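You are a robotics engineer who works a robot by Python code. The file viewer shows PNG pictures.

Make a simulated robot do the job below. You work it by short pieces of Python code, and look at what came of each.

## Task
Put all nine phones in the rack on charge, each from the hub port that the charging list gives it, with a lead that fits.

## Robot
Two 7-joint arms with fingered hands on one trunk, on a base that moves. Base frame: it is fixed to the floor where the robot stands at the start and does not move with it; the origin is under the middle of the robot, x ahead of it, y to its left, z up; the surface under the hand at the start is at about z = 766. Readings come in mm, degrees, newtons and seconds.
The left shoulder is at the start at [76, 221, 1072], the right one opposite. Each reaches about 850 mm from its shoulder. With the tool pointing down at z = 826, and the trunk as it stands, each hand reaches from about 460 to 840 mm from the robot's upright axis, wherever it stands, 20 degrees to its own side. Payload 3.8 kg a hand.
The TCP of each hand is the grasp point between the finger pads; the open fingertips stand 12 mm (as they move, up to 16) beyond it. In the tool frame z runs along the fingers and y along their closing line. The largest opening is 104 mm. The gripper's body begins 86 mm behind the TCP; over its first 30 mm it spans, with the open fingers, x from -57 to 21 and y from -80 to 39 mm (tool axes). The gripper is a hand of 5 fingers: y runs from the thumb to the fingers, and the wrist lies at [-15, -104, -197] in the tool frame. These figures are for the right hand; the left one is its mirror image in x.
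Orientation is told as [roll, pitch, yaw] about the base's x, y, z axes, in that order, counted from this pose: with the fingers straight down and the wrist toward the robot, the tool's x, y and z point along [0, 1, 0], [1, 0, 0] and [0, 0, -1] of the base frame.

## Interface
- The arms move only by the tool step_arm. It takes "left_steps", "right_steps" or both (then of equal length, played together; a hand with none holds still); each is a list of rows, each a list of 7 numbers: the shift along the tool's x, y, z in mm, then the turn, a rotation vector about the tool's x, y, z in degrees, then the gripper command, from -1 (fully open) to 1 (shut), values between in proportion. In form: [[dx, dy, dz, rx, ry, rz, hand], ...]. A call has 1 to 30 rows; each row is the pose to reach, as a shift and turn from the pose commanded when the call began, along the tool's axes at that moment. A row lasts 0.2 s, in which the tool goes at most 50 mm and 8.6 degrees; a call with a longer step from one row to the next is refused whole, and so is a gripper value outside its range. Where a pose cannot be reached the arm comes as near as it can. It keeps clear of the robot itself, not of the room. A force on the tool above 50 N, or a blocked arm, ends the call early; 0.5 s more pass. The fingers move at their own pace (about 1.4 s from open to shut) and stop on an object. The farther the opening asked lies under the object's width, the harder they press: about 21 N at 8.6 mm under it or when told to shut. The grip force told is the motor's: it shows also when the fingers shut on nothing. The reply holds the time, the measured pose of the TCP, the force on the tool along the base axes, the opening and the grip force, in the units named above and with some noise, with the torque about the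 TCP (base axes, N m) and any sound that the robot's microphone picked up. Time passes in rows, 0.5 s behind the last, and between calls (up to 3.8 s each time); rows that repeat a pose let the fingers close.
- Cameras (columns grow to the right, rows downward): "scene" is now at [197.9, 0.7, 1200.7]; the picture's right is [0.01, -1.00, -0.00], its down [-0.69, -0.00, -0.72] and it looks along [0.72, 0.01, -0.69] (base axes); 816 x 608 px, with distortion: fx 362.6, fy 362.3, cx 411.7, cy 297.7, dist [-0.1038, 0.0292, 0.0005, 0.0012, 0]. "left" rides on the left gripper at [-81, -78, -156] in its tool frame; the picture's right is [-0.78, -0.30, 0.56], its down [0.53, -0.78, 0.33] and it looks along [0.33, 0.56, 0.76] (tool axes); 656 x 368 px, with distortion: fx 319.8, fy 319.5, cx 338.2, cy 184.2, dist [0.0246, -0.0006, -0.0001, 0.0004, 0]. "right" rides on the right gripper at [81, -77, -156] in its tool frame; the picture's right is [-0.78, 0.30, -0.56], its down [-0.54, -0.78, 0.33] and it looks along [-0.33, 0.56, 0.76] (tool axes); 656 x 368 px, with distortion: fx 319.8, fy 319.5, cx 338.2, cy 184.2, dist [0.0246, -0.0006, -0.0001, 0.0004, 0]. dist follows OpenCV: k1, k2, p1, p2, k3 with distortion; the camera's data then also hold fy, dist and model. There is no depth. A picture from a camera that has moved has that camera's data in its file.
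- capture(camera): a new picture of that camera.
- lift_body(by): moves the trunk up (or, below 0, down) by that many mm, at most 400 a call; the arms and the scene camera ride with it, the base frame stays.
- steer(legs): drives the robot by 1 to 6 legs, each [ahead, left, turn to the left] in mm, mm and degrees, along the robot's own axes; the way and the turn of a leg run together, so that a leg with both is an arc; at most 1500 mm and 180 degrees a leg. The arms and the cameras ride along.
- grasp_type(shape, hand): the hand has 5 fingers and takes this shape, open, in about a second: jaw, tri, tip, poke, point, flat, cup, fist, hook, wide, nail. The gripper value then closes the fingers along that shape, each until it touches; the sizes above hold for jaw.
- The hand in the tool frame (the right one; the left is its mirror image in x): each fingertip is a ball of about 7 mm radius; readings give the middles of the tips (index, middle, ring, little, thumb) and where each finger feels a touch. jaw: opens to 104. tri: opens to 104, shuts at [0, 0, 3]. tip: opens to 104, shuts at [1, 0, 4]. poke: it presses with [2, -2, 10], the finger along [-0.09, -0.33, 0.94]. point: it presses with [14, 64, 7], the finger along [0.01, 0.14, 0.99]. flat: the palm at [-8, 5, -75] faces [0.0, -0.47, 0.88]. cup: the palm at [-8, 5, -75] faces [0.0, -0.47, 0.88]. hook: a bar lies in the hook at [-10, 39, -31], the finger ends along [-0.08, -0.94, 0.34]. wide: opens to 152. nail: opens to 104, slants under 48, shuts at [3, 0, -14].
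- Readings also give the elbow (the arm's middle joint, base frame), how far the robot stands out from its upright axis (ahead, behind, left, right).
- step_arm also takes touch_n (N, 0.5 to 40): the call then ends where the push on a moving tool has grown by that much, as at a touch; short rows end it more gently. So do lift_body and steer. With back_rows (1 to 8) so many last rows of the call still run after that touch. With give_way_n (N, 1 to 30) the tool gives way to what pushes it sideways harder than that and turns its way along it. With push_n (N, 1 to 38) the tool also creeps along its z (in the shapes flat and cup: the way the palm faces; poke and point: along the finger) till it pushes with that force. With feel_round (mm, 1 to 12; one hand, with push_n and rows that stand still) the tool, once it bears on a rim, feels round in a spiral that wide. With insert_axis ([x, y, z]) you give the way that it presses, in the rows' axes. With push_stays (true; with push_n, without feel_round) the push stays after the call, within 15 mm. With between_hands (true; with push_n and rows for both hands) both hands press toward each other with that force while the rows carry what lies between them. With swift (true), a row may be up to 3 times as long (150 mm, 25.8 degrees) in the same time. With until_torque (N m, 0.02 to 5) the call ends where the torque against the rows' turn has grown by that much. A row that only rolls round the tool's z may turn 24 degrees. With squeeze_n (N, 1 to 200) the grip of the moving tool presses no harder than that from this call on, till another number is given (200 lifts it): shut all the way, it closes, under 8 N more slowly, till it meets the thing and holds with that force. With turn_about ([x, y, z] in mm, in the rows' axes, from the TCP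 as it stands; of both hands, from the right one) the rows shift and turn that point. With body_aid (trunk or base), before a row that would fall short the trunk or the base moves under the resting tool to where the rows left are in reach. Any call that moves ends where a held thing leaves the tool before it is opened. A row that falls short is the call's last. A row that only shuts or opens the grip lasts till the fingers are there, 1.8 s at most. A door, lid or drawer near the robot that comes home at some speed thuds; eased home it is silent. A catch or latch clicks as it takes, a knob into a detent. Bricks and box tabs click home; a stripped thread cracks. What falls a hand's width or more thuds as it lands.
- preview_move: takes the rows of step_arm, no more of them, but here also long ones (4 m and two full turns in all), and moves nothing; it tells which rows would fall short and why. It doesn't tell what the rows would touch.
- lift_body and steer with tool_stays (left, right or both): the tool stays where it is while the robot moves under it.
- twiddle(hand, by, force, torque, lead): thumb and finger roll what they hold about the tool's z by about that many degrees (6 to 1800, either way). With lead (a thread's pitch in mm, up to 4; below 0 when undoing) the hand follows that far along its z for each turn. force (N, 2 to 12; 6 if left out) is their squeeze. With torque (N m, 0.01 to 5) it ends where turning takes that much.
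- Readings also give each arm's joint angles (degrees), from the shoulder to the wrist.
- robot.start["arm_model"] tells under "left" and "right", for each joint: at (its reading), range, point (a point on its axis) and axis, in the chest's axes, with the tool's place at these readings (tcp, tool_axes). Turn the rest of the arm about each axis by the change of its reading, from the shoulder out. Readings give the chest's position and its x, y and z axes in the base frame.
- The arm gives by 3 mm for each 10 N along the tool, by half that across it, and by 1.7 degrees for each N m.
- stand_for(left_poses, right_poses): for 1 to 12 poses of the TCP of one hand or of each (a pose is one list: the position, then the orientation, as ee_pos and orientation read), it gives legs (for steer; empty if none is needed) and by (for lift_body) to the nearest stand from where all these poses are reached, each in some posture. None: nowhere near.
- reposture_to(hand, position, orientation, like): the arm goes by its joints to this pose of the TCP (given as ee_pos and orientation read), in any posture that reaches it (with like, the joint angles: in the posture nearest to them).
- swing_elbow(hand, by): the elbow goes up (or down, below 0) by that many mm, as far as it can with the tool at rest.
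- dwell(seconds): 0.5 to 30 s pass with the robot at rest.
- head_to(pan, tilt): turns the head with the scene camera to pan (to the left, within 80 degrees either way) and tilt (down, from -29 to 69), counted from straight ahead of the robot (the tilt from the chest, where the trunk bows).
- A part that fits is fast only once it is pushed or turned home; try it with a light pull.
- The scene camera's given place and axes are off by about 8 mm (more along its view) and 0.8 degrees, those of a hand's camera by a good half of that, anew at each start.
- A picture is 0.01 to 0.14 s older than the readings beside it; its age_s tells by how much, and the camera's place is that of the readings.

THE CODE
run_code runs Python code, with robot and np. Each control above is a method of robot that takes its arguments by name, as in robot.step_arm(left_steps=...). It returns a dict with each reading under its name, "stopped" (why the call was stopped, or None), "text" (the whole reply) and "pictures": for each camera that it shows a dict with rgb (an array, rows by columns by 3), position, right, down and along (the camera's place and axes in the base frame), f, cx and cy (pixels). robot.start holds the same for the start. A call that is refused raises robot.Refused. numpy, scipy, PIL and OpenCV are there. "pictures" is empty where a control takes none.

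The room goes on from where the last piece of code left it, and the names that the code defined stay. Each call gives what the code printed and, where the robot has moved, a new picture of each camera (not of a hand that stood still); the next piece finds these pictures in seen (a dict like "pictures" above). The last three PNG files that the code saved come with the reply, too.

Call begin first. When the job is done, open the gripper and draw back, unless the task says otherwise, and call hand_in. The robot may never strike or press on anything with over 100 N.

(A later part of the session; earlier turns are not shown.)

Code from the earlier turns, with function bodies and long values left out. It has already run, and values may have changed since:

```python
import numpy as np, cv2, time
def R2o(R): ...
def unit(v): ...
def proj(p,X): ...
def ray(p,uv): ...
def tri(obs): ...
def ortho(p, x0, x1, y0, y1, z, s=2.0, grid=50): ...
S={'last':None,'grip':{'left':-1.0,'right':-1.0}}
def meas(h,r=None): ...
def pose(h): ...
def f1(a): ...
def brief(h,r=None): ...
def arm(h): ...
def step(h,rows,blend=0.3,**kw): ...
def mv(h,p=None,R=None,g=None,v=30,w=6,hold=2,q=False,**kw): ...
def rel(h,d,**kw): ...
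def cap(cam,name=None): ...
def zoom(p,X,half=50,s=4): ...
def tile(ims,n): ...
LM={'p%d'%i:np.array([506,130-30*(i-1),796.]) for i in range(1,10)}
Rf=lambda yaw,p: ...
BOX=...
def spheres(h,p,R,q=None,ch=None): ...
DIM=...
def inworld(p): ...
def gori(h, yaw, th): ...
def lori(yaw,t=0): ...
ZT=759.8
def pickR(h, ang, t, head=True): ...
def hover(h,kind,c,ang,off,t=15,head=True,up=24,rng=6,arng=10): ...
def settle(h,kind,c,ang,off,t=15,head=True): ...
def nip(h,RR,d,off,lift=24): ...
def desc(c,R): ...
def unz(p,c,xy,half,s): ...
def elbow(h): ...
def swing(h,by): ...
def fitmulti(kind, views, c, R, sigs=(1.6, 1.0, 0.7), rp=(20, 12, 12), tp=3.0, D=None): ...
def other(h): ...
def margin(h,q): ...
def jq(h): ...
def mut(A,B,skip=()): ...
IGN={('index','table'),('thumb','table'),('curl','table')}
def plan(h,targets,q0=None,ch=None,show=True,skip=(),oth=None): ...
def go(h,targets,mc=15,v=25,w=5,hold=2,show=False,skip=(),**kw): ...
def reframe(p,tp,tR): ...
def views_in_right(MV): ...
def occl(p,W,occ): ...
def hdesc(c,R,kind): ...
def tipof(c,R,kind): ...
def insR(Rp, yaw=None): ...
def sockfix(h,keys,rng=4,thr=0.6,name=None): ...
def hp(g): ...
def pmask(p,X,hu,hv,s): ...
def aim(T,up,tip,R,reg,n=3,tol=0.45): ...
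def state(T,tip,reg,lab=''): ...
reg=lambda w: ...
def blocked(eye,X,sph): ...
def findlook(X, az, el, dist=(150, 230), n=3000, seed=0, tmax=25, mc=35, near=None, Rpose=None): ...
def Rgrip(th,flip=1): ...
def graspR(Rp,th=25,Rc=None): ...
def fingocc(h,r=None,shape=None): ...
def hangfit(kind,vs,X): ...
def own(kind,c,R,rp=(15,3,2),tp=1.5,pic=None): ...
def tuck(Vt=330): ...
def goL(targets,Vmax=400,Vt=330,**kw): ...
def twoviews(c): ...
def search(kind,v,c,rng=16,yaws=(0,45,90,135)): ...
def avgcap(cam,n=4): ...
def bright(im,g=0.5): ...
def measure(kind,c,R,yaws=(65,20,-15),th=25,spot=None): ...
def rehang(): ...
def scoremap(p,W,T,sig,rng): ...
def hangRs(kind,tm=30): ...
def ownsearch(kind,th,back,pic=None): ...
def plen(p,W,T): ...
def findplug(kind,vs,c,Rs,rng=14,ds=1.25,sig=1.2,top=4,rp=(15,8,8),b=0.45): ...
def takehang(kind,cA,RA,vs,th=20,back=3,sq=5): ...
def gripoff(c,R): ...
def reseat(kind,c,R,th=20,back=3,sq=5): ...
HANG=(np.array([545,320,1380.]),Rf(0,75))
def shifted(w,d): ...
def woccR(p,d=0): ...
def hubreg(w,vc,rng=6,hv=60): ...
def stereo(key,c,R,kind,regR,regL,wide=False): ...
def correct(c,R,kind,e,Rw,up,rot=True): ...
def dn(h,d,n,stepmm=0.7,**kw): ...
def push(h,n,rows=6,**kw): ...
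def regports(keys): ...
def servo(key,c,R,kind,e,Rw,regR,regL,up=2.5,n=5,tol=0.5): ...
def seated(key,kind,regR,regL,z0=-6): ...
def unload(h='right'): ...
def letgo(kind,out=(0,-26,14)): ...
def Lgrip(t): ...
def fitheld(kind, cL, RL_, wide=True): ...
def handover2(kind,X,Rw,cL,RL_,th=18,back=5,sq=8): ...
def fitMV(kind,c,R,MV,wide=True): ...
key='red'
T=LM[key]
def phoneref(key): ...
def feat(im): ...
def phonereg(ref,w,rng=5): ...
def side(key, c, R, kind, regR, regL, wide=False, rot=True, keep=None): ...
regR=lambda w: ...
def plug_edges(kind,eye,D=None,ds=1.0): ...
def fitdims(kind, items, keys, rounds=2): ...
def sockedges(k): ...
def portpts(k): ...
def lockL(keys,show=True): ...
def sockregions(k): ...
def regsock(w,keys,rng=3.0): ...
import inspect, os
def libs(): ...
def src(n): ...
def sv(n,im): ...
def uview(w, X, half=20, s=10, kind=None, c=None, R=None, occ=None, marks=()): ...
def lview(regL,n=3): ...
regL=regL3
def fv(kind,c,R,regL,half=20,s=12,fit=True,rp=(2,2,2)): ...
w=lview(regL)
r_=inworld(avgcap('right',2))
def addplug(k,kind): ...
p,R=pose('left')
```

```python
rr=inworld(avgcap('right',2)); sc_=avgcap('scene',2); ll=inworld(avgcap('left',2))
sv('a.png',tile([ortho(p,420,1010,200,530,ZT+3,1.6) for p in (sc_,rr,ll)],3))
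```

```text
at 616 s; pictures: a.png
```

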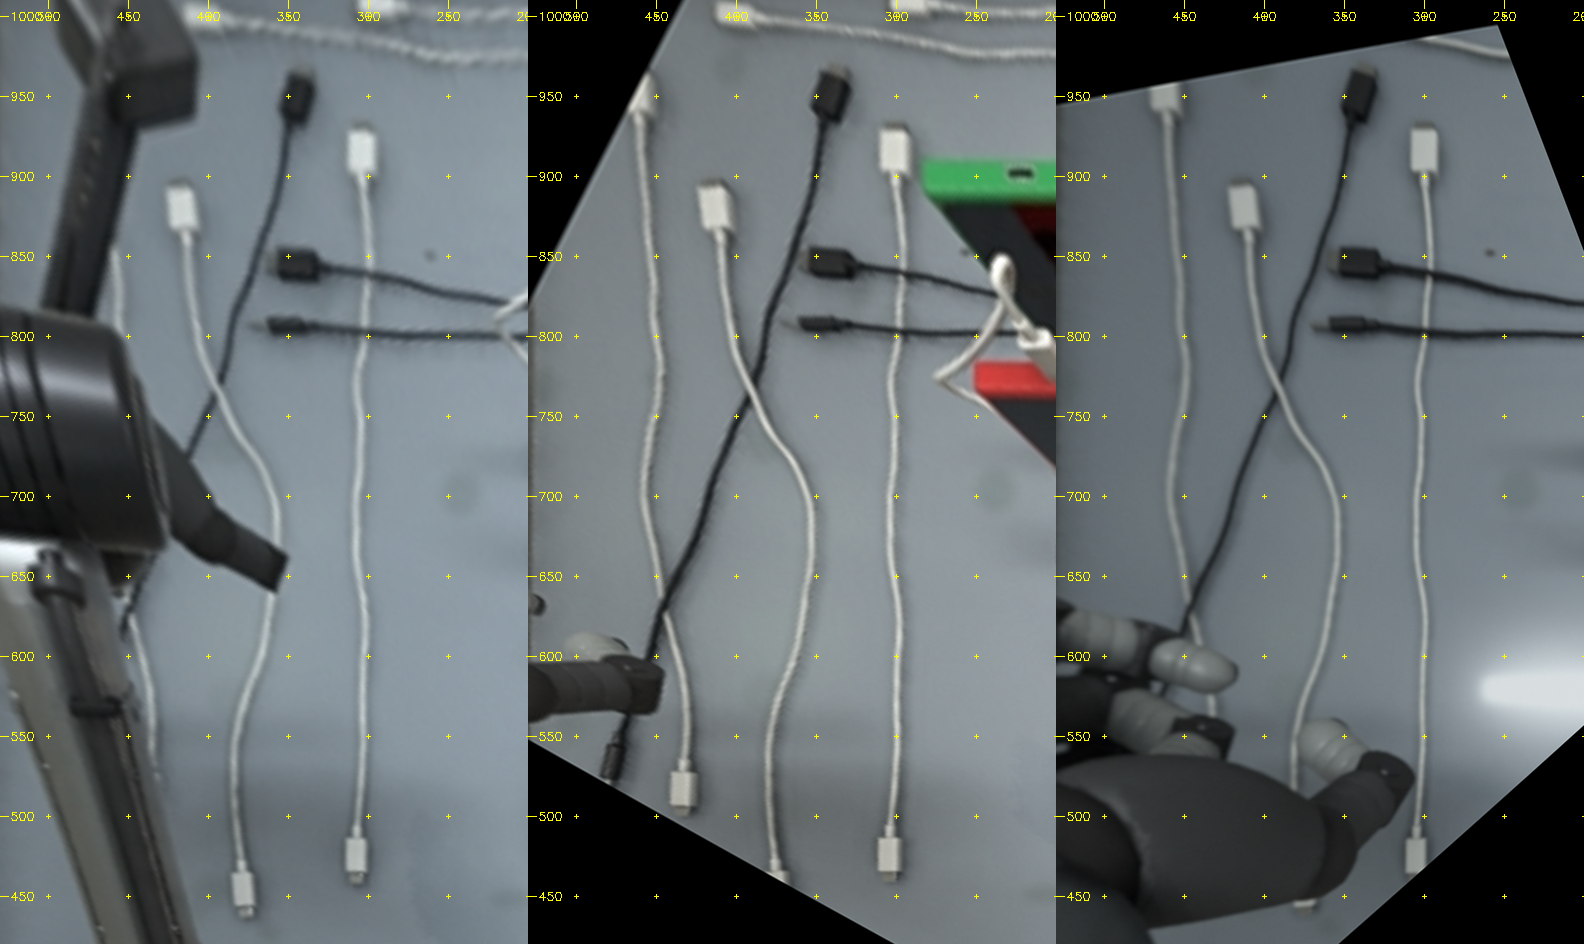

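```python
kind='C'; c=np.array([454,376,ZT+3]); ang=188
R=pickR('left',ang,15,True)
ok=plan('left',[([500,350,880],R),(c+[0,0,40],R),(c+[0,0,-5],R)])
goL([([500,350,880],R),(c+[0,0,45],R)],v=25)
cc,ang,im=hover('left',kind,c,ang,6); sv('a.png',im); arm('left')
```

```text
[500.0 350.0 880.0] q [   4    6    1  125  -35 -111   86] e0/0 el [160 253 910] index-wallL:134 palm-wallL:137 curl-wallL:147 
[454.0 376.0 802.8] q [-11   6   5 124 -31 -97  93] e0/0 el [ 83 255 914] palm-table:88 index-wallL:108 palm-wallL:111 
[454.0 376.0 757.8] q [-13   5   5 118 -32 -90  98] e0/0 el [ 76 252 915] palm-table:45 wrist-table:74 index-wallL:108 
plug [454.1 377.1 762.8] ang -174.6 sc 1.20
   left q [-14.4, 12.3, 2.3, 121.5, -27.0, -95.2, 101.7] elbow [72.9 286.5 920.7] chest [96.3 0.6 1204.5]
at 620 s; pictures: scene, left, a.png
```

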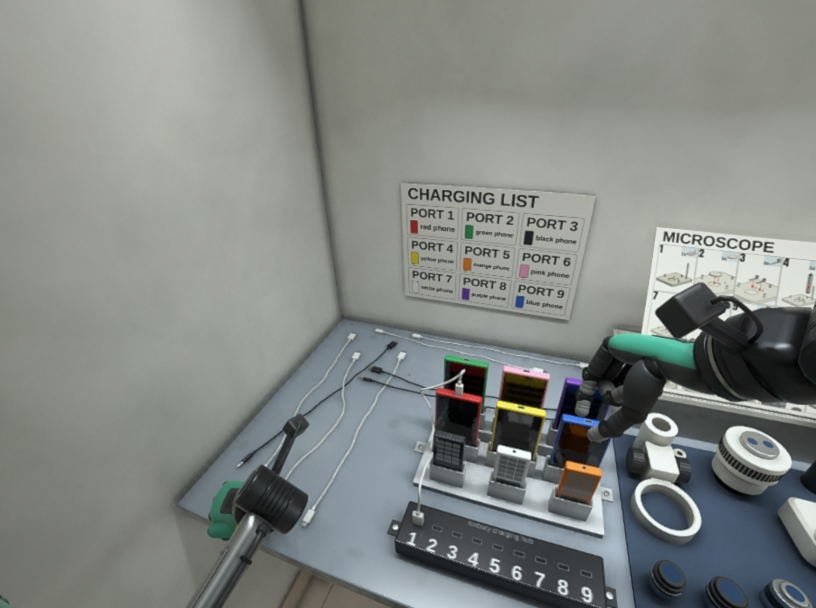

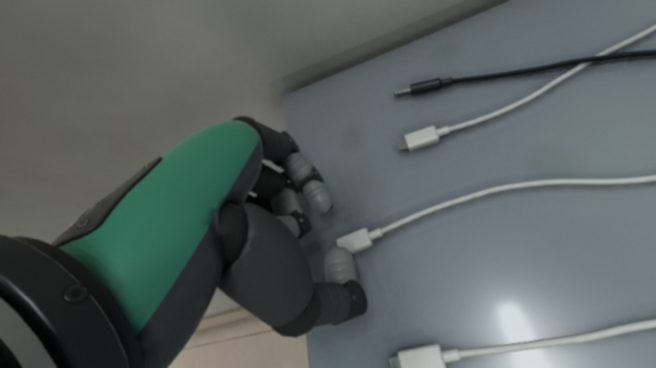

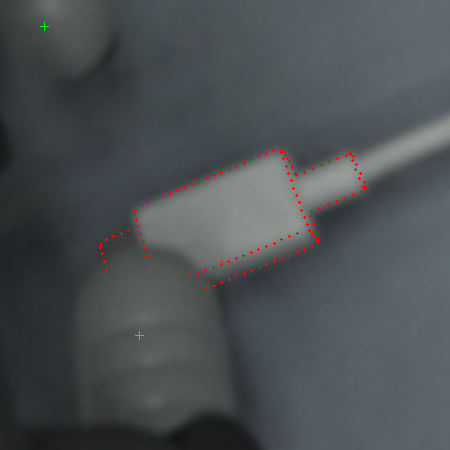

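```python
VB=inworld(avgcap('left',4))
cc,RR,d,im=settle('left',kind,cc,ang%360,6)
r=nip('left',RR,d,6); brief('left')
l=inworld(cap('left'))
sv('a.png',tile([im,zoom(l,meas('left')[0]+[0,0,10],45,5),uview(dict(VB,rgb=bright(VB['rgb'],0.6)),[537,478,ZT+3],25,9)],3))
```

```text
touch [None, None, None, None, [2.8, -23.0, -6.7]] mid [449.4 375.1 768.7] mid in plug [5.6 0.4 5.5] ang -175.1 sc 1.40
L p [448.4 375.9 777.0] o [-14.8 0.2 95.5] F [-0.3 -0.2 0.0] gap 5.0 gf 9.5 {'left_touch': [[-1.7, 3.0, -9.5], None, None, None, [-1.8, -8.3, -7.6]], "left joints allow a turn about the tool's z of": [110.0, -60.0]} 
L p [448.4 375.9 777.0] o [-14.8 0.2 95.5] F [-0.3 -0.2 0.0] gap 5.0 gf 9.5 {'left_touch': [[-1.7, 3.0, -9.5], None, None, None, [-1.8, -8.3, -7.6]], "left joints allow a turn about the tool's z of": [110.0, -60.0]}
at 630 s; pictures: scene, left, a.png
```

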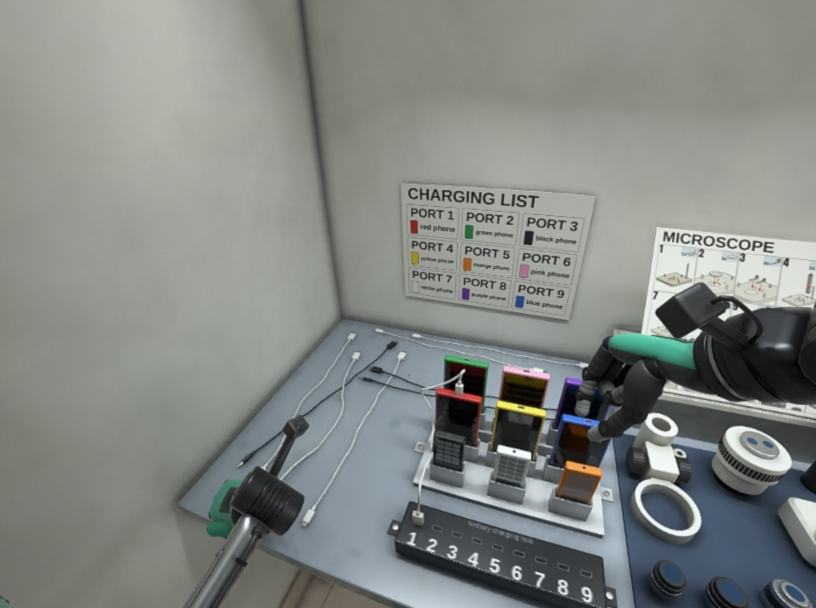

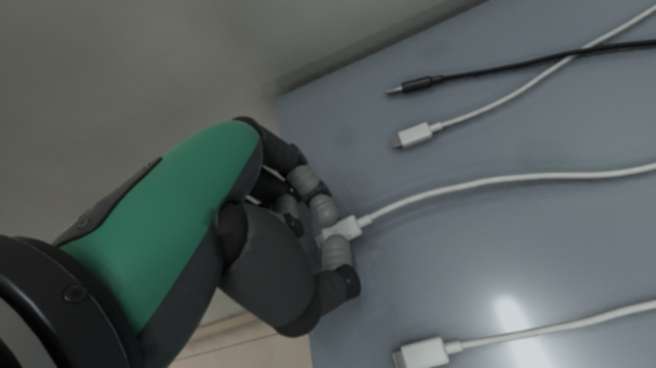

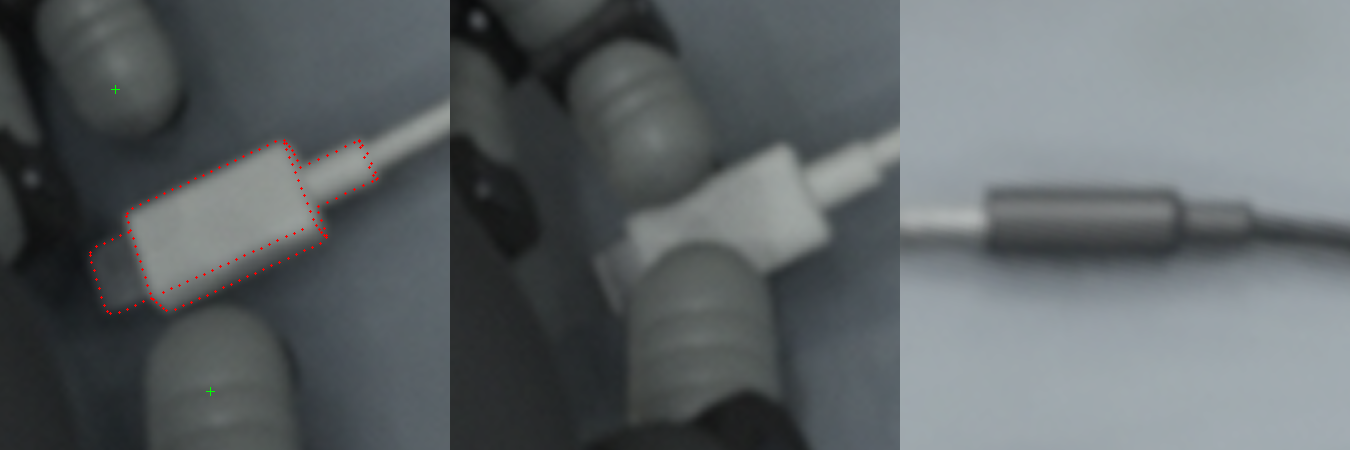

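```python
goL([([540,360,880],lori(80,15)),([660,355,1020],Rf(35,15)),([740,360,1150],Rf(5,35)),([750,355,1270],Rf(0,60))],v=22,w=5)
brief('left'); s1=cap('scene')
goL([([650,335,1340],Rf(0,70)),HANG],v=12,w=3)
brief('left'); arm('left')
sv('a.png',s1['rgb'])
```

```text
L p [749.9 355.2 1269.4] o [0.2 -60.2 -0.2] F [-0.2 -0.0 0.5] gap 4.2 gf 9.8 {'left_touch': [[-3.1, 2.6, -10.3], None, None, None, [-2.2, -8.3, -7.8]], "left joints allow a turn about the tool's z of": [190.0, -220.0]} 
L p [545.9 321.5 1379.2] o [-0.8 -74.9 0.8] F [-0.5 0.2 -0.4] gap 4.2 gf 9.7 {'left_touch': [[-3.3, 2.5, -10.5], None, None, None, [-2.3, -8.2, -8.0]], "left joints allow a turn about the tool's z of": [220.0, 0.0]} 
   left q [37.8, 27.1, 24.8, 142.5, 31.8, -67.4, 8.6] elbow [300.5 363.1 1002.5] chest [96.7 -0.5 1204.8]
at 646 s; pictures: scene, left, a.png
```

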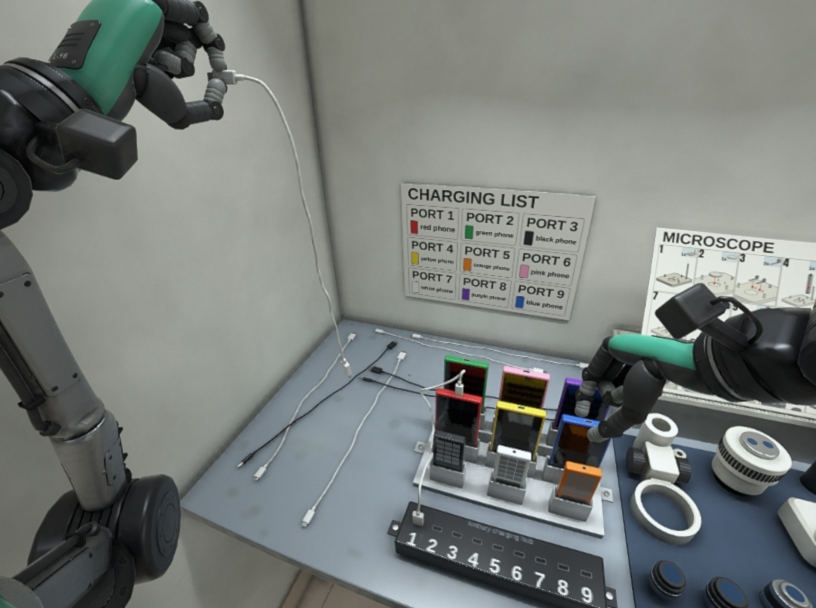

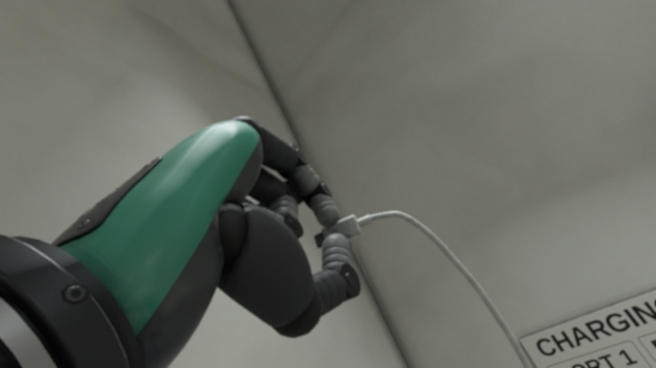

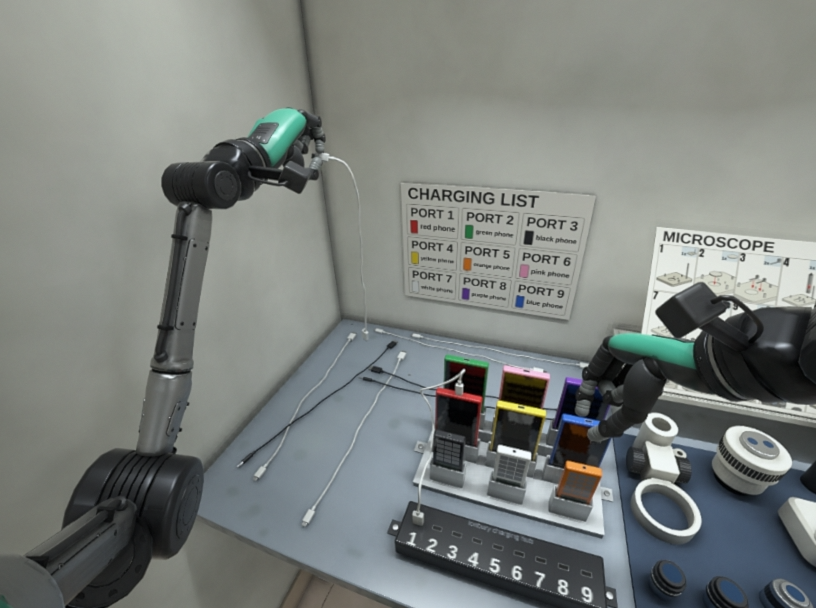

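```python
sc_=cap('scene'); d=ray(sc_,(347,368)); c0=sc_['position']+d*(555-sc_['position'][0])/d[0]; print(c0)
mv('right',g=0.3,hold=2,q=True,squeeze_n=200)
go('right',([480,80,1030],gori('right',15,-25)),v=25)
v1,v2=twoviews(c0)
sc_=cap('scene')
sv('a.png',tile([uview(v1,c0,50,5),uview(v2,c0,50,5),uview(sc_,c0,50,5)],3))
```

```text
[ 555.    237.73 1035.67]
at 661 s; pictures: scene, right, a.png
```

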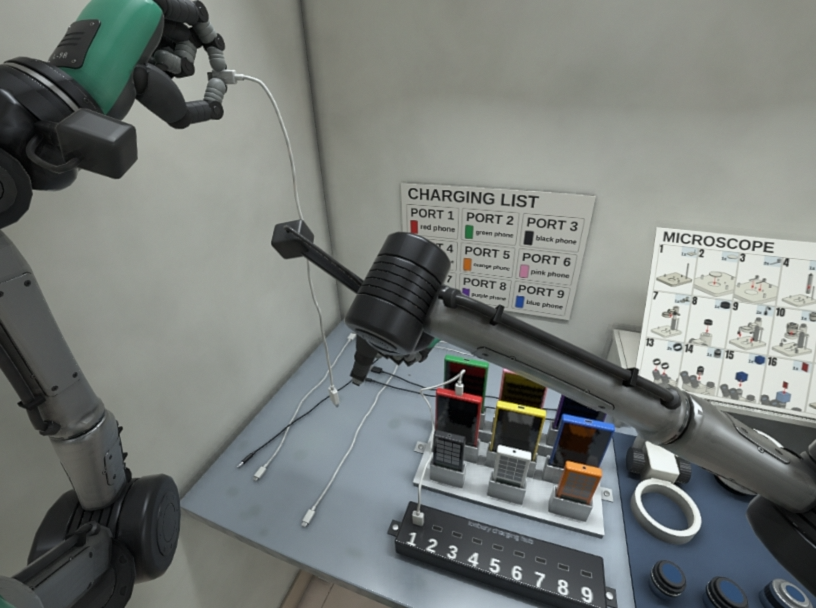

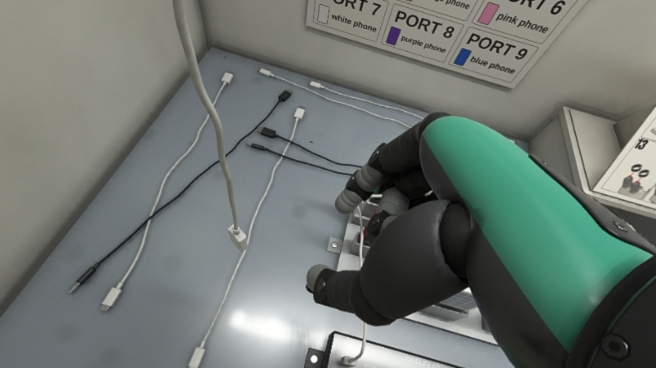

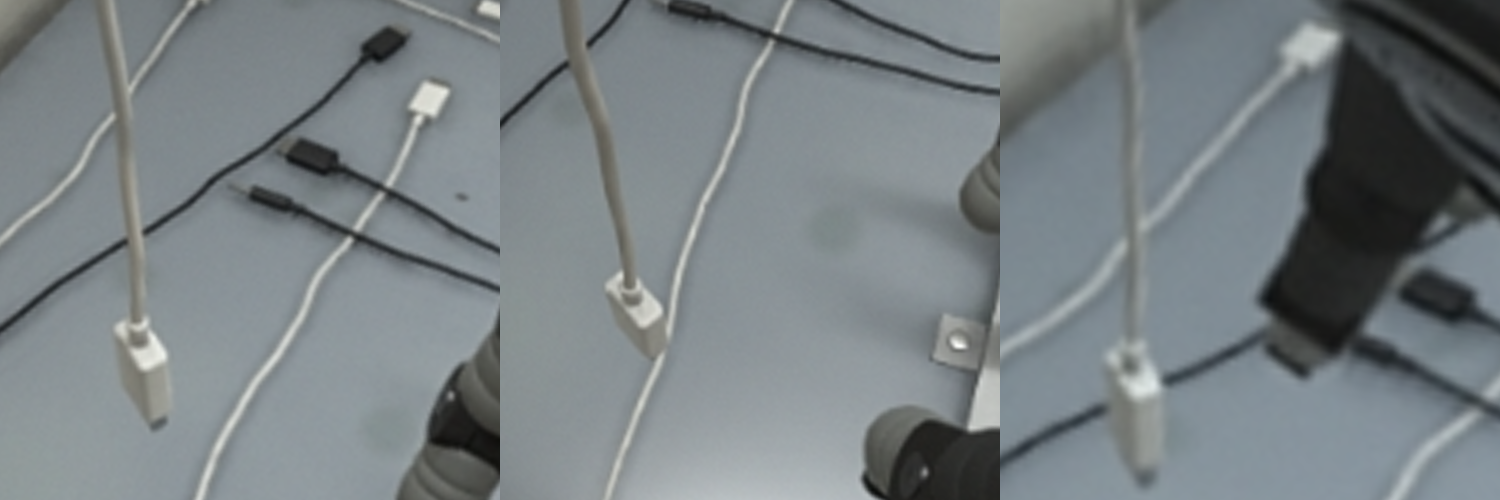

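```python
def upx(w,X,half,s,xy):
    # pixel of the picture for a place in an upright cut-out
    X=np.array(X,float); u=unit(X-w['position']); lf=unit(np.cross([0,0,1.],u)); up=np.cross(u,lf)
    return proj(w,X+lf*(half-(xy[0]%(2*half*s))/s)+up*(half-(xy[1]%(2*half*s))/s))
c1,e=tri([(v1,upx(v1,c0,50,5,(143,370))),(v2,upx(v2,c0,50,5,(637,318))),(sc_,upx(sc_,c0,50,5,(1135,410)))]); print(c1,e)
cA,RA,sc,cs,e=findplug('A',[(v1,None),(v2,None)],c1,hangRs('A'),rng=9,ds=1.5)
print(desc(cA,RA),sc,e)
sv('a.png',tile([uview(v,cA,25,9,'A',c,RA) for v,c in zip((v1,v2),cs)],2))
print(spheres('right',*pose('right'))['cam'])
```

```text
[555.99 267.97 975.06] [0.6108514290723644, 0.1232638834488951, 0.4131334823795944]
c [557.7 268.4 972.3] axis [-0.    0.01 -1.  ] normal yaw -30.3 1.093146839544693 [0.1604230138151116, 0.1852029151026882]
[[ 460.84  210.67 1248.54   27.  ]
 [ 458.44  191.18 1240.14   22.67]
 [ 456.05  171.7  1231.74   18.33]
 [ 453.66  152.21 1223.34   14.  ]]
at 661 s; pictures: a.png
```

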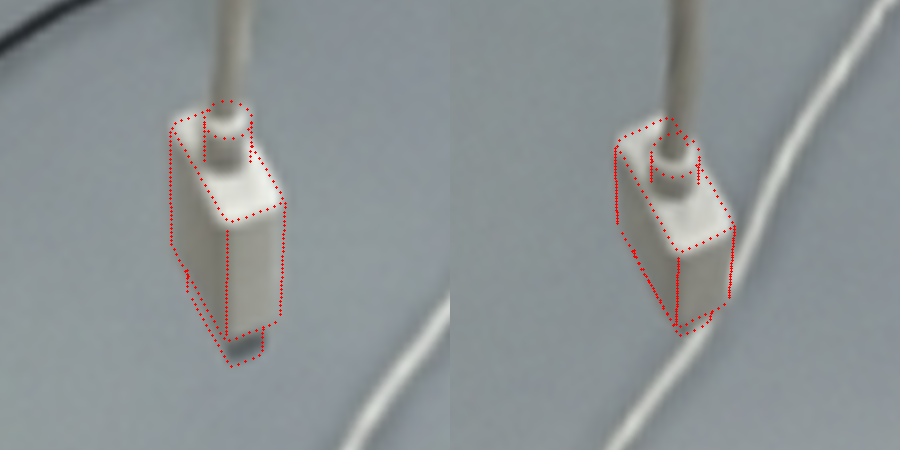

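```python
go('right',(cA+[-12,-42,30],gori('right',-5,-25)),v=15,hold=3,mc=10)
v2=inworld(cap('right'))
cA2,RA2,sc,cs,e=findplug('A',[(v2,None)],cA,[RA],rng=4,ds=1,top=1); print(f1(cA2-cA))
cH,RH,im=takehang('A',cA,RA,(v1,v2),th=18,back=5,sq=5)
sv('a.png',im); arm('right')
```

```text
[0.3 0.4 2.1]
c [560.3 269.7 968.8] axis [ 0.02  0.01 -1.  ] normal yaw -30.6 1.09 [0.24 0.37 0.06]
off [-0.5 -0.8 0.9] yaw mismatch -9
R p [559.0 267.6 974.8] o [18.4 0.3 -21.5] F [0.0 -0.1 -0.0] gap 2.3 gf 5.3 {'right_touch': [[1.0, 6.1, 3.8], None, None, None, [-0.3, -2.2, 4.4]], "right joints allow a turn about the tool's z of": [0.0, -90.0]} 
c [-0.4 1.0 3.3] tip [-4.5 -0.6 22.7] theta 11.8 lean -4.4 twist 1.2 sc 1.18 tips [0.6 10.1 4.0] [-0.1 -8.2 2.4] gf 5.3
   right q [84.4, -20.6, -88.0, 68.1, 38.3, -89.2, 115.7] elbow [396.6 -93.8 1154.1] chest [96.6 -0.3 1204.9]
at 670 s; pictures: scene, right, a.png
```

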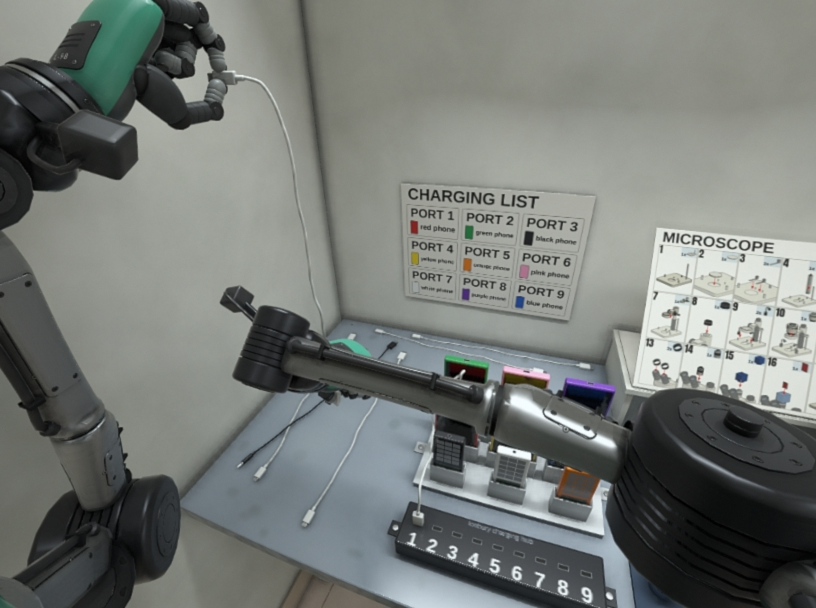

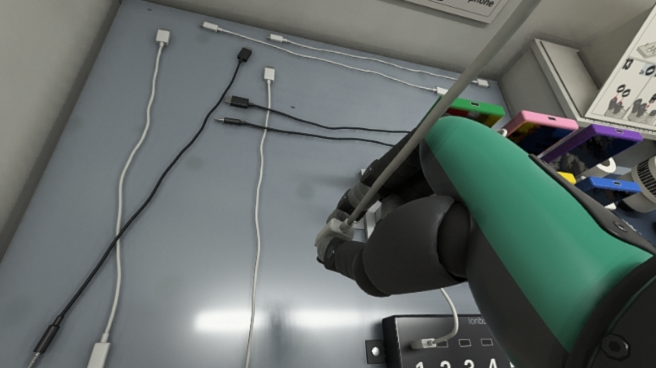

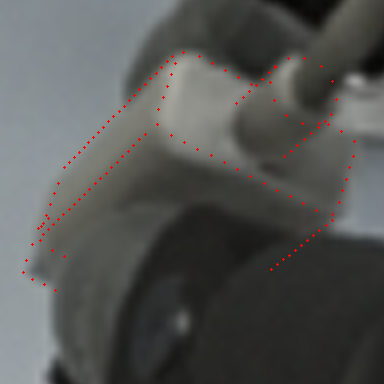

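```python
step('right',[[0,0,0,0,0,0,1]]*3,squeeze_n=8)
key='p2'; T=LM[key]; print(T)
go('right',([545,215,1000],gori('right',5,-18)),v=15)
goL(([600,340,1290],Rf(0,65)),v=15,w=4)
go('right',([520,140,960],gori('right',10,-18)),v=15)
goL([([630,345,1180],Rf(0,55)),([630,330,1080],Rf(-15,50))],v=15,w=4)
cH,RH,im=ownsearch('A',15,3)
Ri=insR(RH); pr=T+[0,0,22]-Ri@tipof(cH,RH,'A')
plan('right',[(pr+[0,0,40],Ri),(pr,Ri),(pr-[0,0,30],Ri)]); arm('right')
sv('a.png',im)
```

```text
[507.95  96.05 796.16]
c [0.1 1.8 3.3] tip [-4.0 0.1 22.7] theta 11.9 lean -4.7 twist -6.1 sc 1.12 tips [0.6 10.1 4.0] [0.2 -6.6 3.4] gf 7.7
[505.9 95.6 881.1] q [  77   15 -100  113   26  -87  114] e0/0 el [ 411 -270 1110] index-black:57 thumb-pl_p1:68 curl-black:69 
[505.9 95.6 841.1] q [  74   14 -104  109   21  -84  116] e0/0 el [ 405 -266 1093] index-pl_p1:37 thumb-pl_p1:37 index-rack:42 
[505.9 95.6 811.1] q [  72   13 -106  105   18  -81  117] e0/0 el [ 401 -262 1080] thumb-hub:18 index-hub:21 index-rack:26 
   right q [83.7, 17.4, -89.9, 110.7, 42.0, -72.0, 94.9] elbow [416.0 -281.3 1144.5] chest [97.6 -0.2 1204.9]
at 682 s; pictures: scene, right, left, a.png
```

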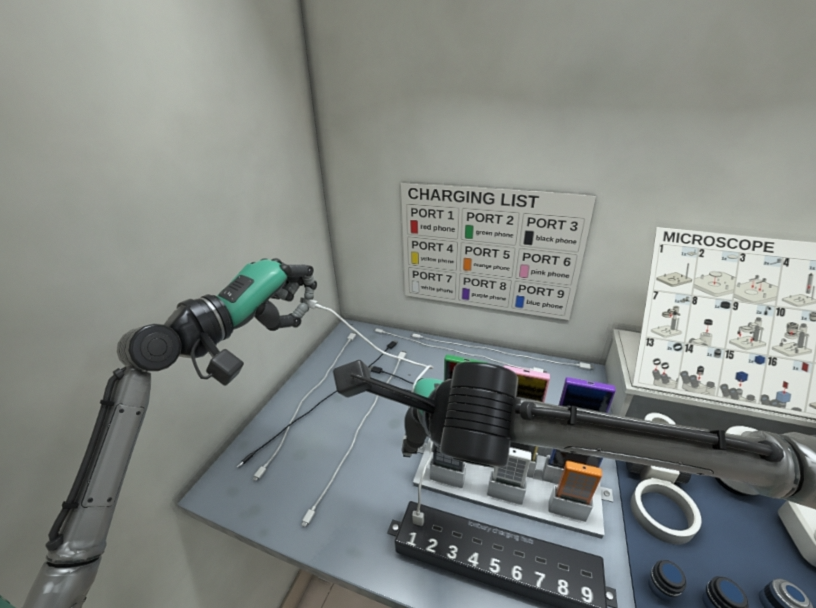

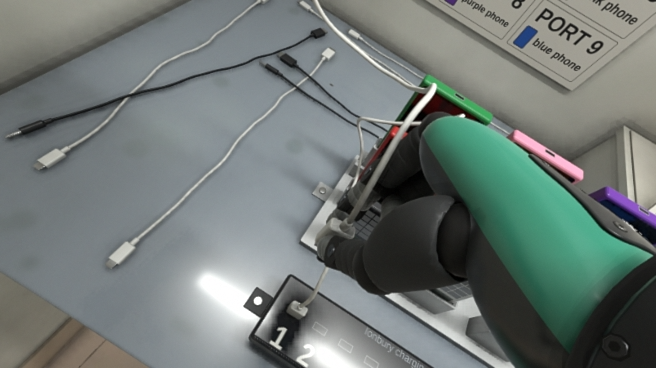

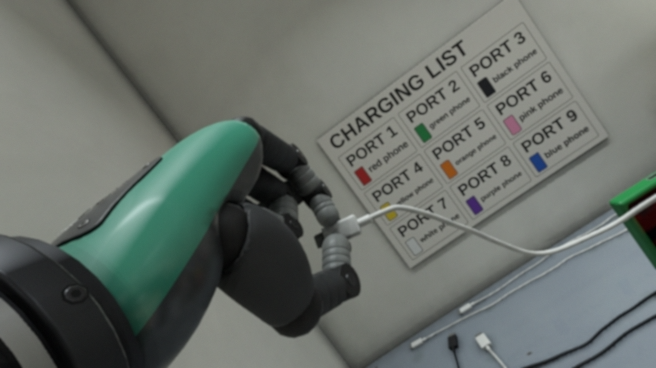

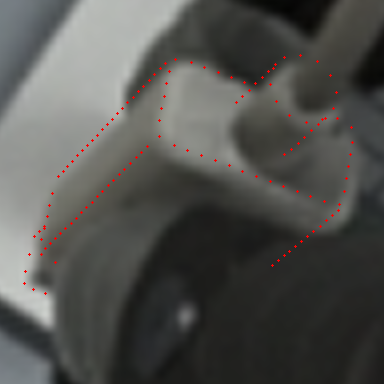

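```python
go('right',[(pr+[0,0,50],Ri),(pr-[0,0,6],Ri)],v=12,hold=3)
res=findlook(T+[0,0,10],(120,138),(12,28),dist=(150,215),n=6000,tmax=30,mc=30)
for r in res[:6]: print(round(r[0]),f1(r[1]),f1(R2o(r[2])),np.round(r[3]),r[4:])
res2=findlook(T+[0,0,10],(158,185),(12,30),dist=(130,215),n=6000,tmax=30,mc=30)
for r in res2[:6]: print(round(r[0]),f1(r[1]),f1(R2o(r[2])),np.round(r[3]),r[4:])
```

```text
100 [590.4 205.1 815.5] [9.0 -37.3 -32.0] [-13.  16.   3. 109.  68. -28. -61.] (array([596.,  89.]), 160, 135, 27, (75, 'cam', 'o.cam'))
101 [602.7 198.8 812.6] [12.7 -35.6 -38.9] [ -9.  19.   1. 106.  70. -30. -65.] (array([593.,  65.]), 154, 130, 26, (77, 'cam', 'o.thumb'))
111 [596.0 178.2 825.2] [-15.1 -49.6 -21.8] [ -8.  11.   8.  98. 103. -39. -83.] (array([594., 207.]), 165, 130, 24, (85, 'cam', 'o.cam'))
111 [583.4 206.7 822.1] [18.0 -36.4 -42.0] [-14.  19.   3. 111.  72. -28. -71.] (array([556.,  65.]), 171, 136, 23, (86, 'cam', 'o.cam'))
113 [593.6 181.0 831.1] [22.7 -48.9 -49.6] [ -12.   11.    5.  103.  103.  -34. -107.] (array([551., 104.]), 153, 136, 14, (74, 'index', 'o.index'))
114 [586.5 186.5 843.1] [14.1 -42.6 -43.1] [-13.  18.   3. 110.  85. -31. -79.] (array([577., 143.]), 173, 136, 27, (74, 'cam', 'o.cam'))
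90 [572.5 192.1 831.7] [23.2 -36.6 -27.6] [-20.   1.   1. 119.  27. -20. -46.] (array([547., 130.]), 139, 163, 29, (33, 'wrist', 'o.cam'))
93 [568.4 197.2 823.6] [24.3 -33.7 -28.0] [-20.   0.   1. 120.  23. -22. -45.] (array([529., 103.]), 139, 162, 27, (34, 'wrist', 'o.cam'))
97 [548.1 191.5 827.7] [13.9 -40.0 -21.2] [-25.   3.   1. 121.  39. -16. -48.] (array([520., 149.]), 161, 164, 26, (51, 'wrist', 'o.cam'))
101 [544.9 190.3 831.1] [26.6 -36.7 -23.3] [-27.  -8.  -1. 123.  14. -14. -43.] (array([501., 133.]), 149, 174, 23, (34, 'wrist', 'o.cam'))
102 [560.2 203.2 836.3] [37.5 -31.0 -33.8] [-23.  -3.  -0. 122.  13. -18. -49.] (array([512.,  66.]), 141, 165, 21, (26, 'wrist', 'o.cam'))
104 [543.3 169.1 836.7] [9.5 -39.1 -25.9] [-24.   7.   1. 123.  48. -22. -51.] (array([491., 194.]), 178, 163, 30, (41, 'wrist', 'o.cam'))
at 685 s; pictures: scene, right
```

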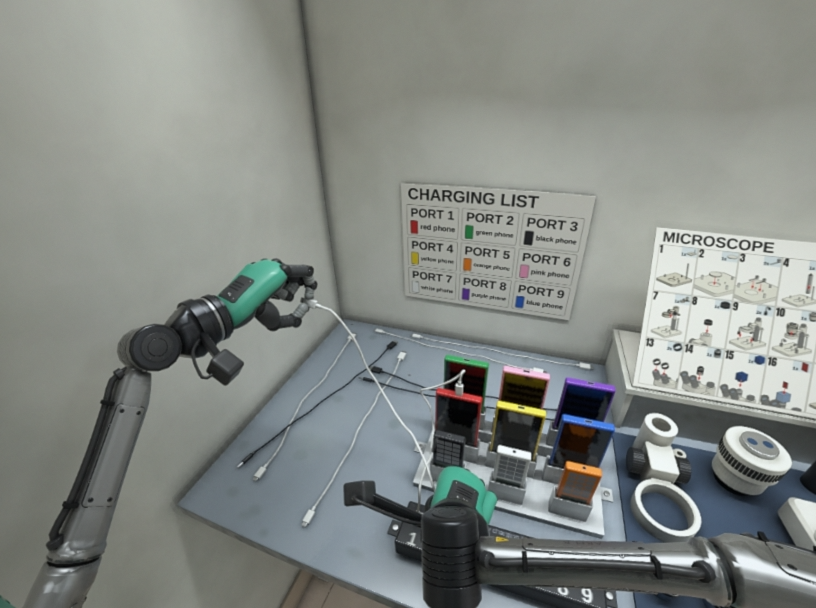

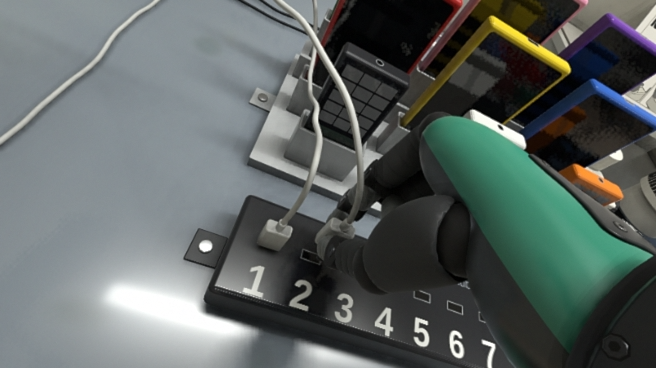

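```python
r0=res[1]; LK=(r0[1],r0[2])
goL([([640,290,950],Rf(-20,45)),(r0[1]+[10,40,30],r0[2]),LK],v=15,w=4,hold=4)
regR=lambda w:hubreg(w,T[1])
regL,iml=lockL(['p2','p3','p4'])
cH,RH,e,Rw,im=stereo(key,cH,RH,'A',regR,regL,wide=True)
sv('a.png',tile([im,iml],2))
```

```text
left lock [0.3 0.2 0.1] 0.14
tip-socket [2.4 -1.6 15.2] tilt [0.4 -0.4] yaw -3.4 | sc 0.87 [0.1 0.2] reg R [-1.4 0.9] 0.77 L [0.3 0.2] 0.14 | c [-0.3 1.5 3.9]  theta 12.3 lean -4.4 twist -2.6
at 692 s; pictures: scene, left, a.png
```

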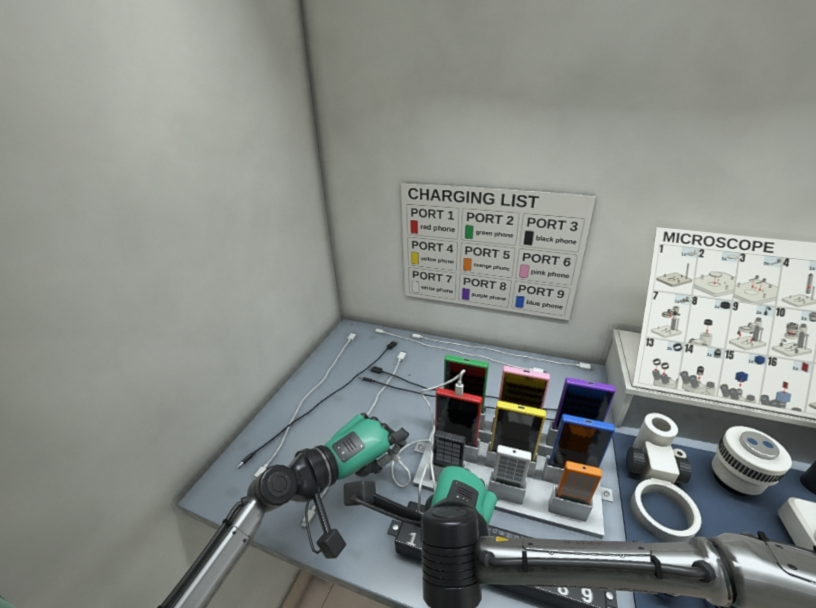

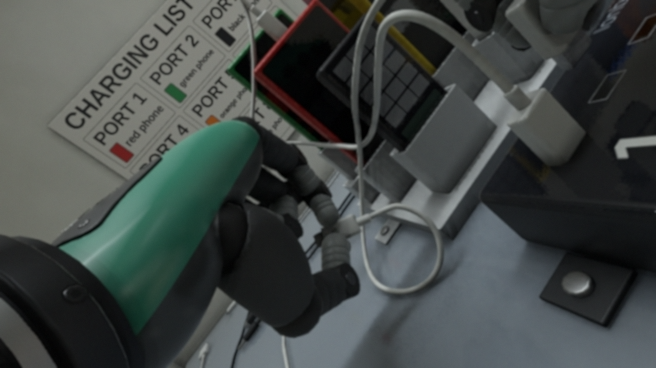

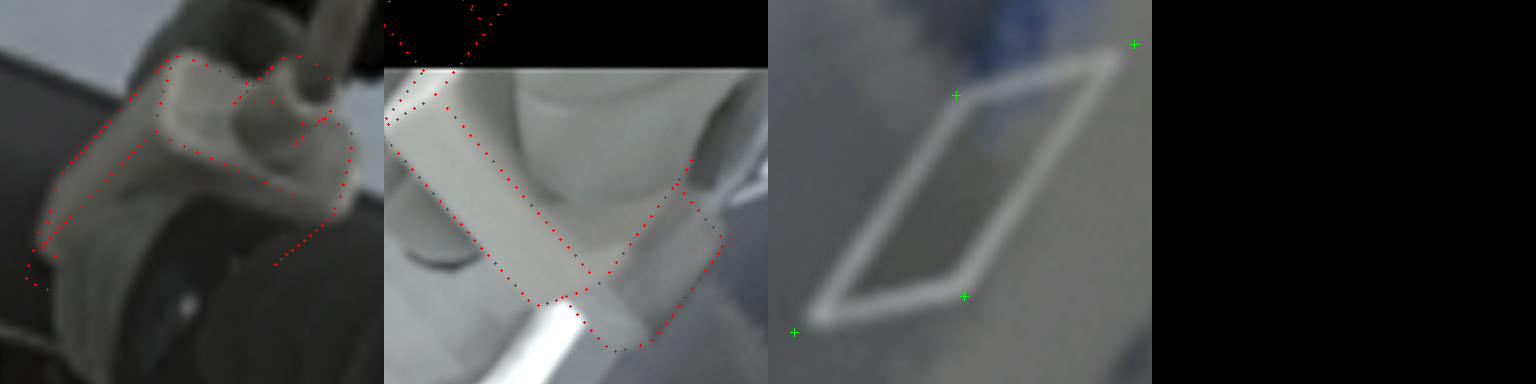

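```python
cH,RH,e,Rw,im=servo(key,cH,RH,'A',e,Rw,regR,regL)
sv('a.png',im)
```

```text
tip-socket [0.5 1.2 4.0] tilt [-0.8 0.7] yaw -1.8 | sc 1.11 [0.1 0.3] reg R [-2.0 1.2] 0.74 L [0.3 0.3] 0.14 | c [-0.2 1.3 3.9]  theta 11.8 lean -5.1 twist -1.2
tip-socket [-0.2 0.3 3.2] tilt [-1.4 1.0] yaw -0.1 | sc 1.08 [0.0 0.1] reg R [-1.5 0.8] 0.77 L [0.3 0.3] 0.14 | c [-0.2 1.1 4.5]  theta 10.9 lean -6.5 twist -1.0
at 694 s; pictures: scene, right, a.png
```

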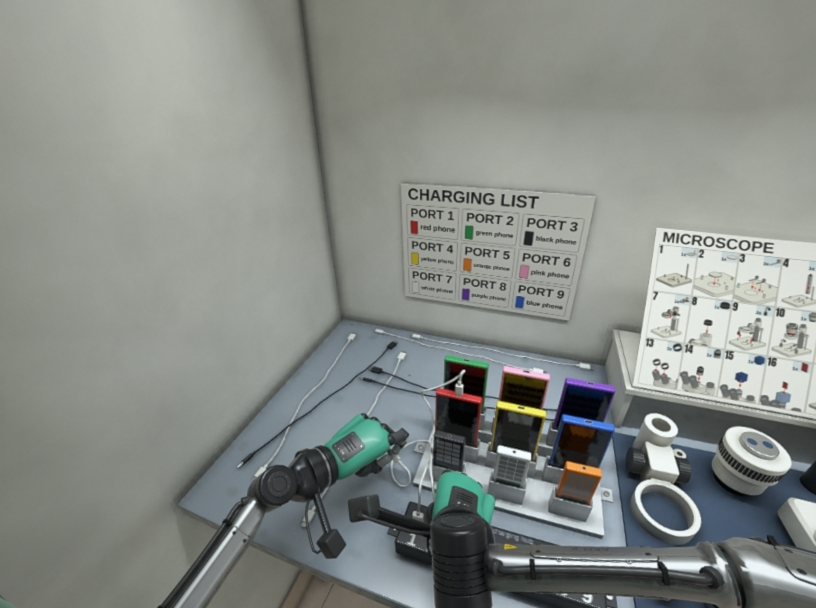

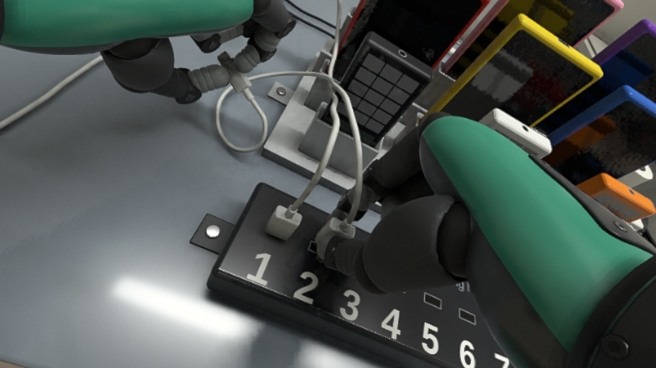

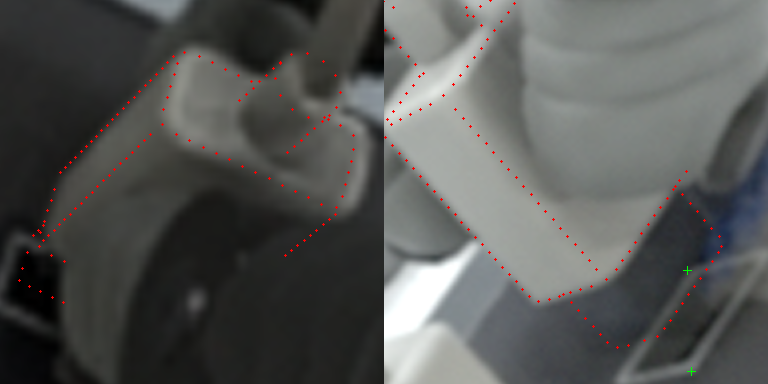

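```python
r=avgcap('right',1); S['dR']=regR(inworld(r))[0]
z0=meas('right')[0][2]
r=dn('right',12,2.5,0.5); brief('right'); print('went',z0-meas('right')[0][2])
i1=fv('A',cH,RH,regL,22,10)
r=push('right',5,5); brief('right')
i2=fv('A',cH,RH,regL,22,10)
sv('a.png',tile([i1,i2],2))
```

```text
R p [504.8 95.8 819.6] o [11.8 -5.1 -1.9] F [0.5 -0.2 1.5] gap 1.1 gf 8.0 {'right_touch': [[1.8, 6.5, 3.4], None, None, None, [0.0, -2.3, 4.0]], "right joints allow a turn about the tool's z of": [90.0, -360.0], 'stopped in row 12 (right hand)': "the force on the tool changed by as much as was asked; the commanded pose now lies on the row's line, as far along as the tool got"} STOP stopped in row 12 (right hand): the force on the tool changed by as much as was asked; the commanded pose now lies on the row's line, as far along as the tool got
went 3.7999999999999545
tip-socket [-0.8 -0.0 -1.2] tilt [-1.6 1.1] seen-reckoned [-0.4 0.1 -0.7] F [0.5 -0.2 1.5]
R p [505.3 96.0 818.6] o [11.9 -5.3 -1.8] F [0.3 0.5 3.3] gap 1.1 gf 8.0 {'right_touch': [[1.0, 6.4, 4.4], None, None, None, [0.2, -1.8, 4.2]], "right joints allow a turn about the tool's z of": [90.0, -360.0]} 
tip-socket [-0.8 0.2 -0.9] tilt [-2.2 1.2] seen-reckoned [-0.5 -0.9 0.8] F [0.3 0.5 3.3]
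at 699 s; pictures: scene, right, a.png
```

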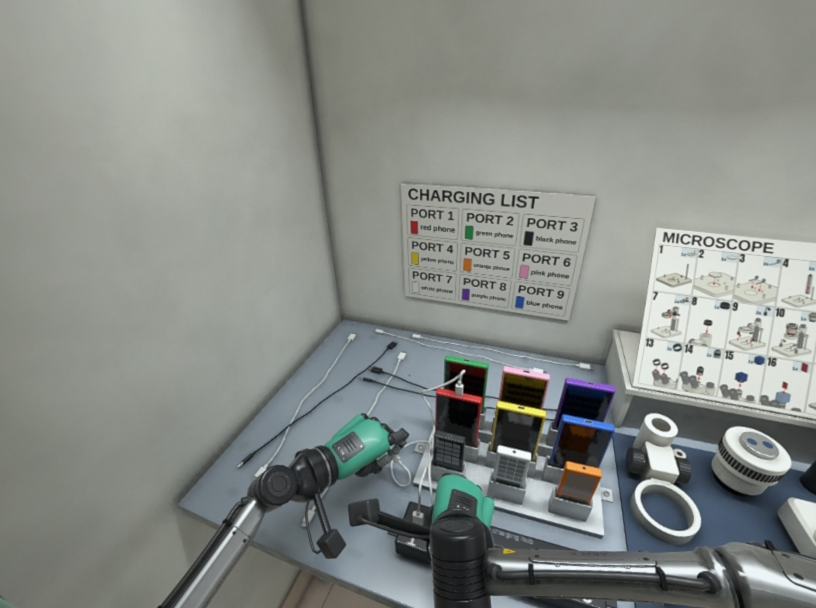

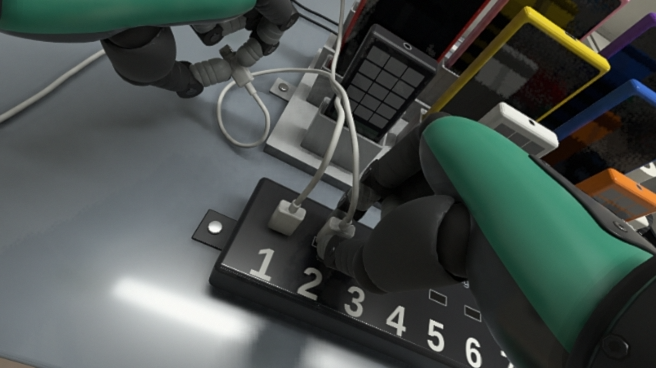

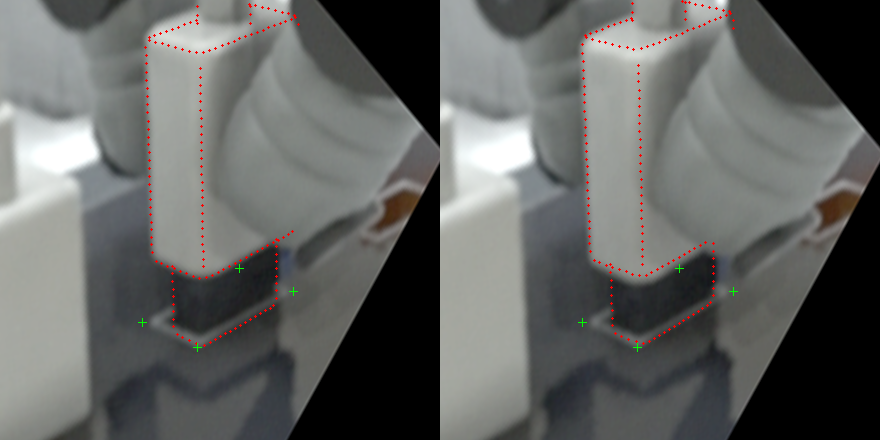

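```python
r=push('right',10,8,squeeze_n=14); brief('right')
i1=fv('A',cH,RH,regL,22,10)
sv('a.png',i1)
```

```text
R p [503.0 96.1 815.2] o [12.0 -5.4 -2.0] F [-0.1 -0.3 8.1] gap 1.2 gf 13.9 {'right_touch': [[6.4, 5.5, 3.8], None, None, None, [1.7, -0.4, 2.0]], "right joints allow a turn about the tool's z of": [100.0, -360.0]} 
tip-socket [-0.9 0.8 -2.6] tilt [-4.4 1.5] seen-reckoned [1.7 0.2 2.1] F [-0.1 -0.3 8.1]
at 700 s; pictures: scene, a.png
```

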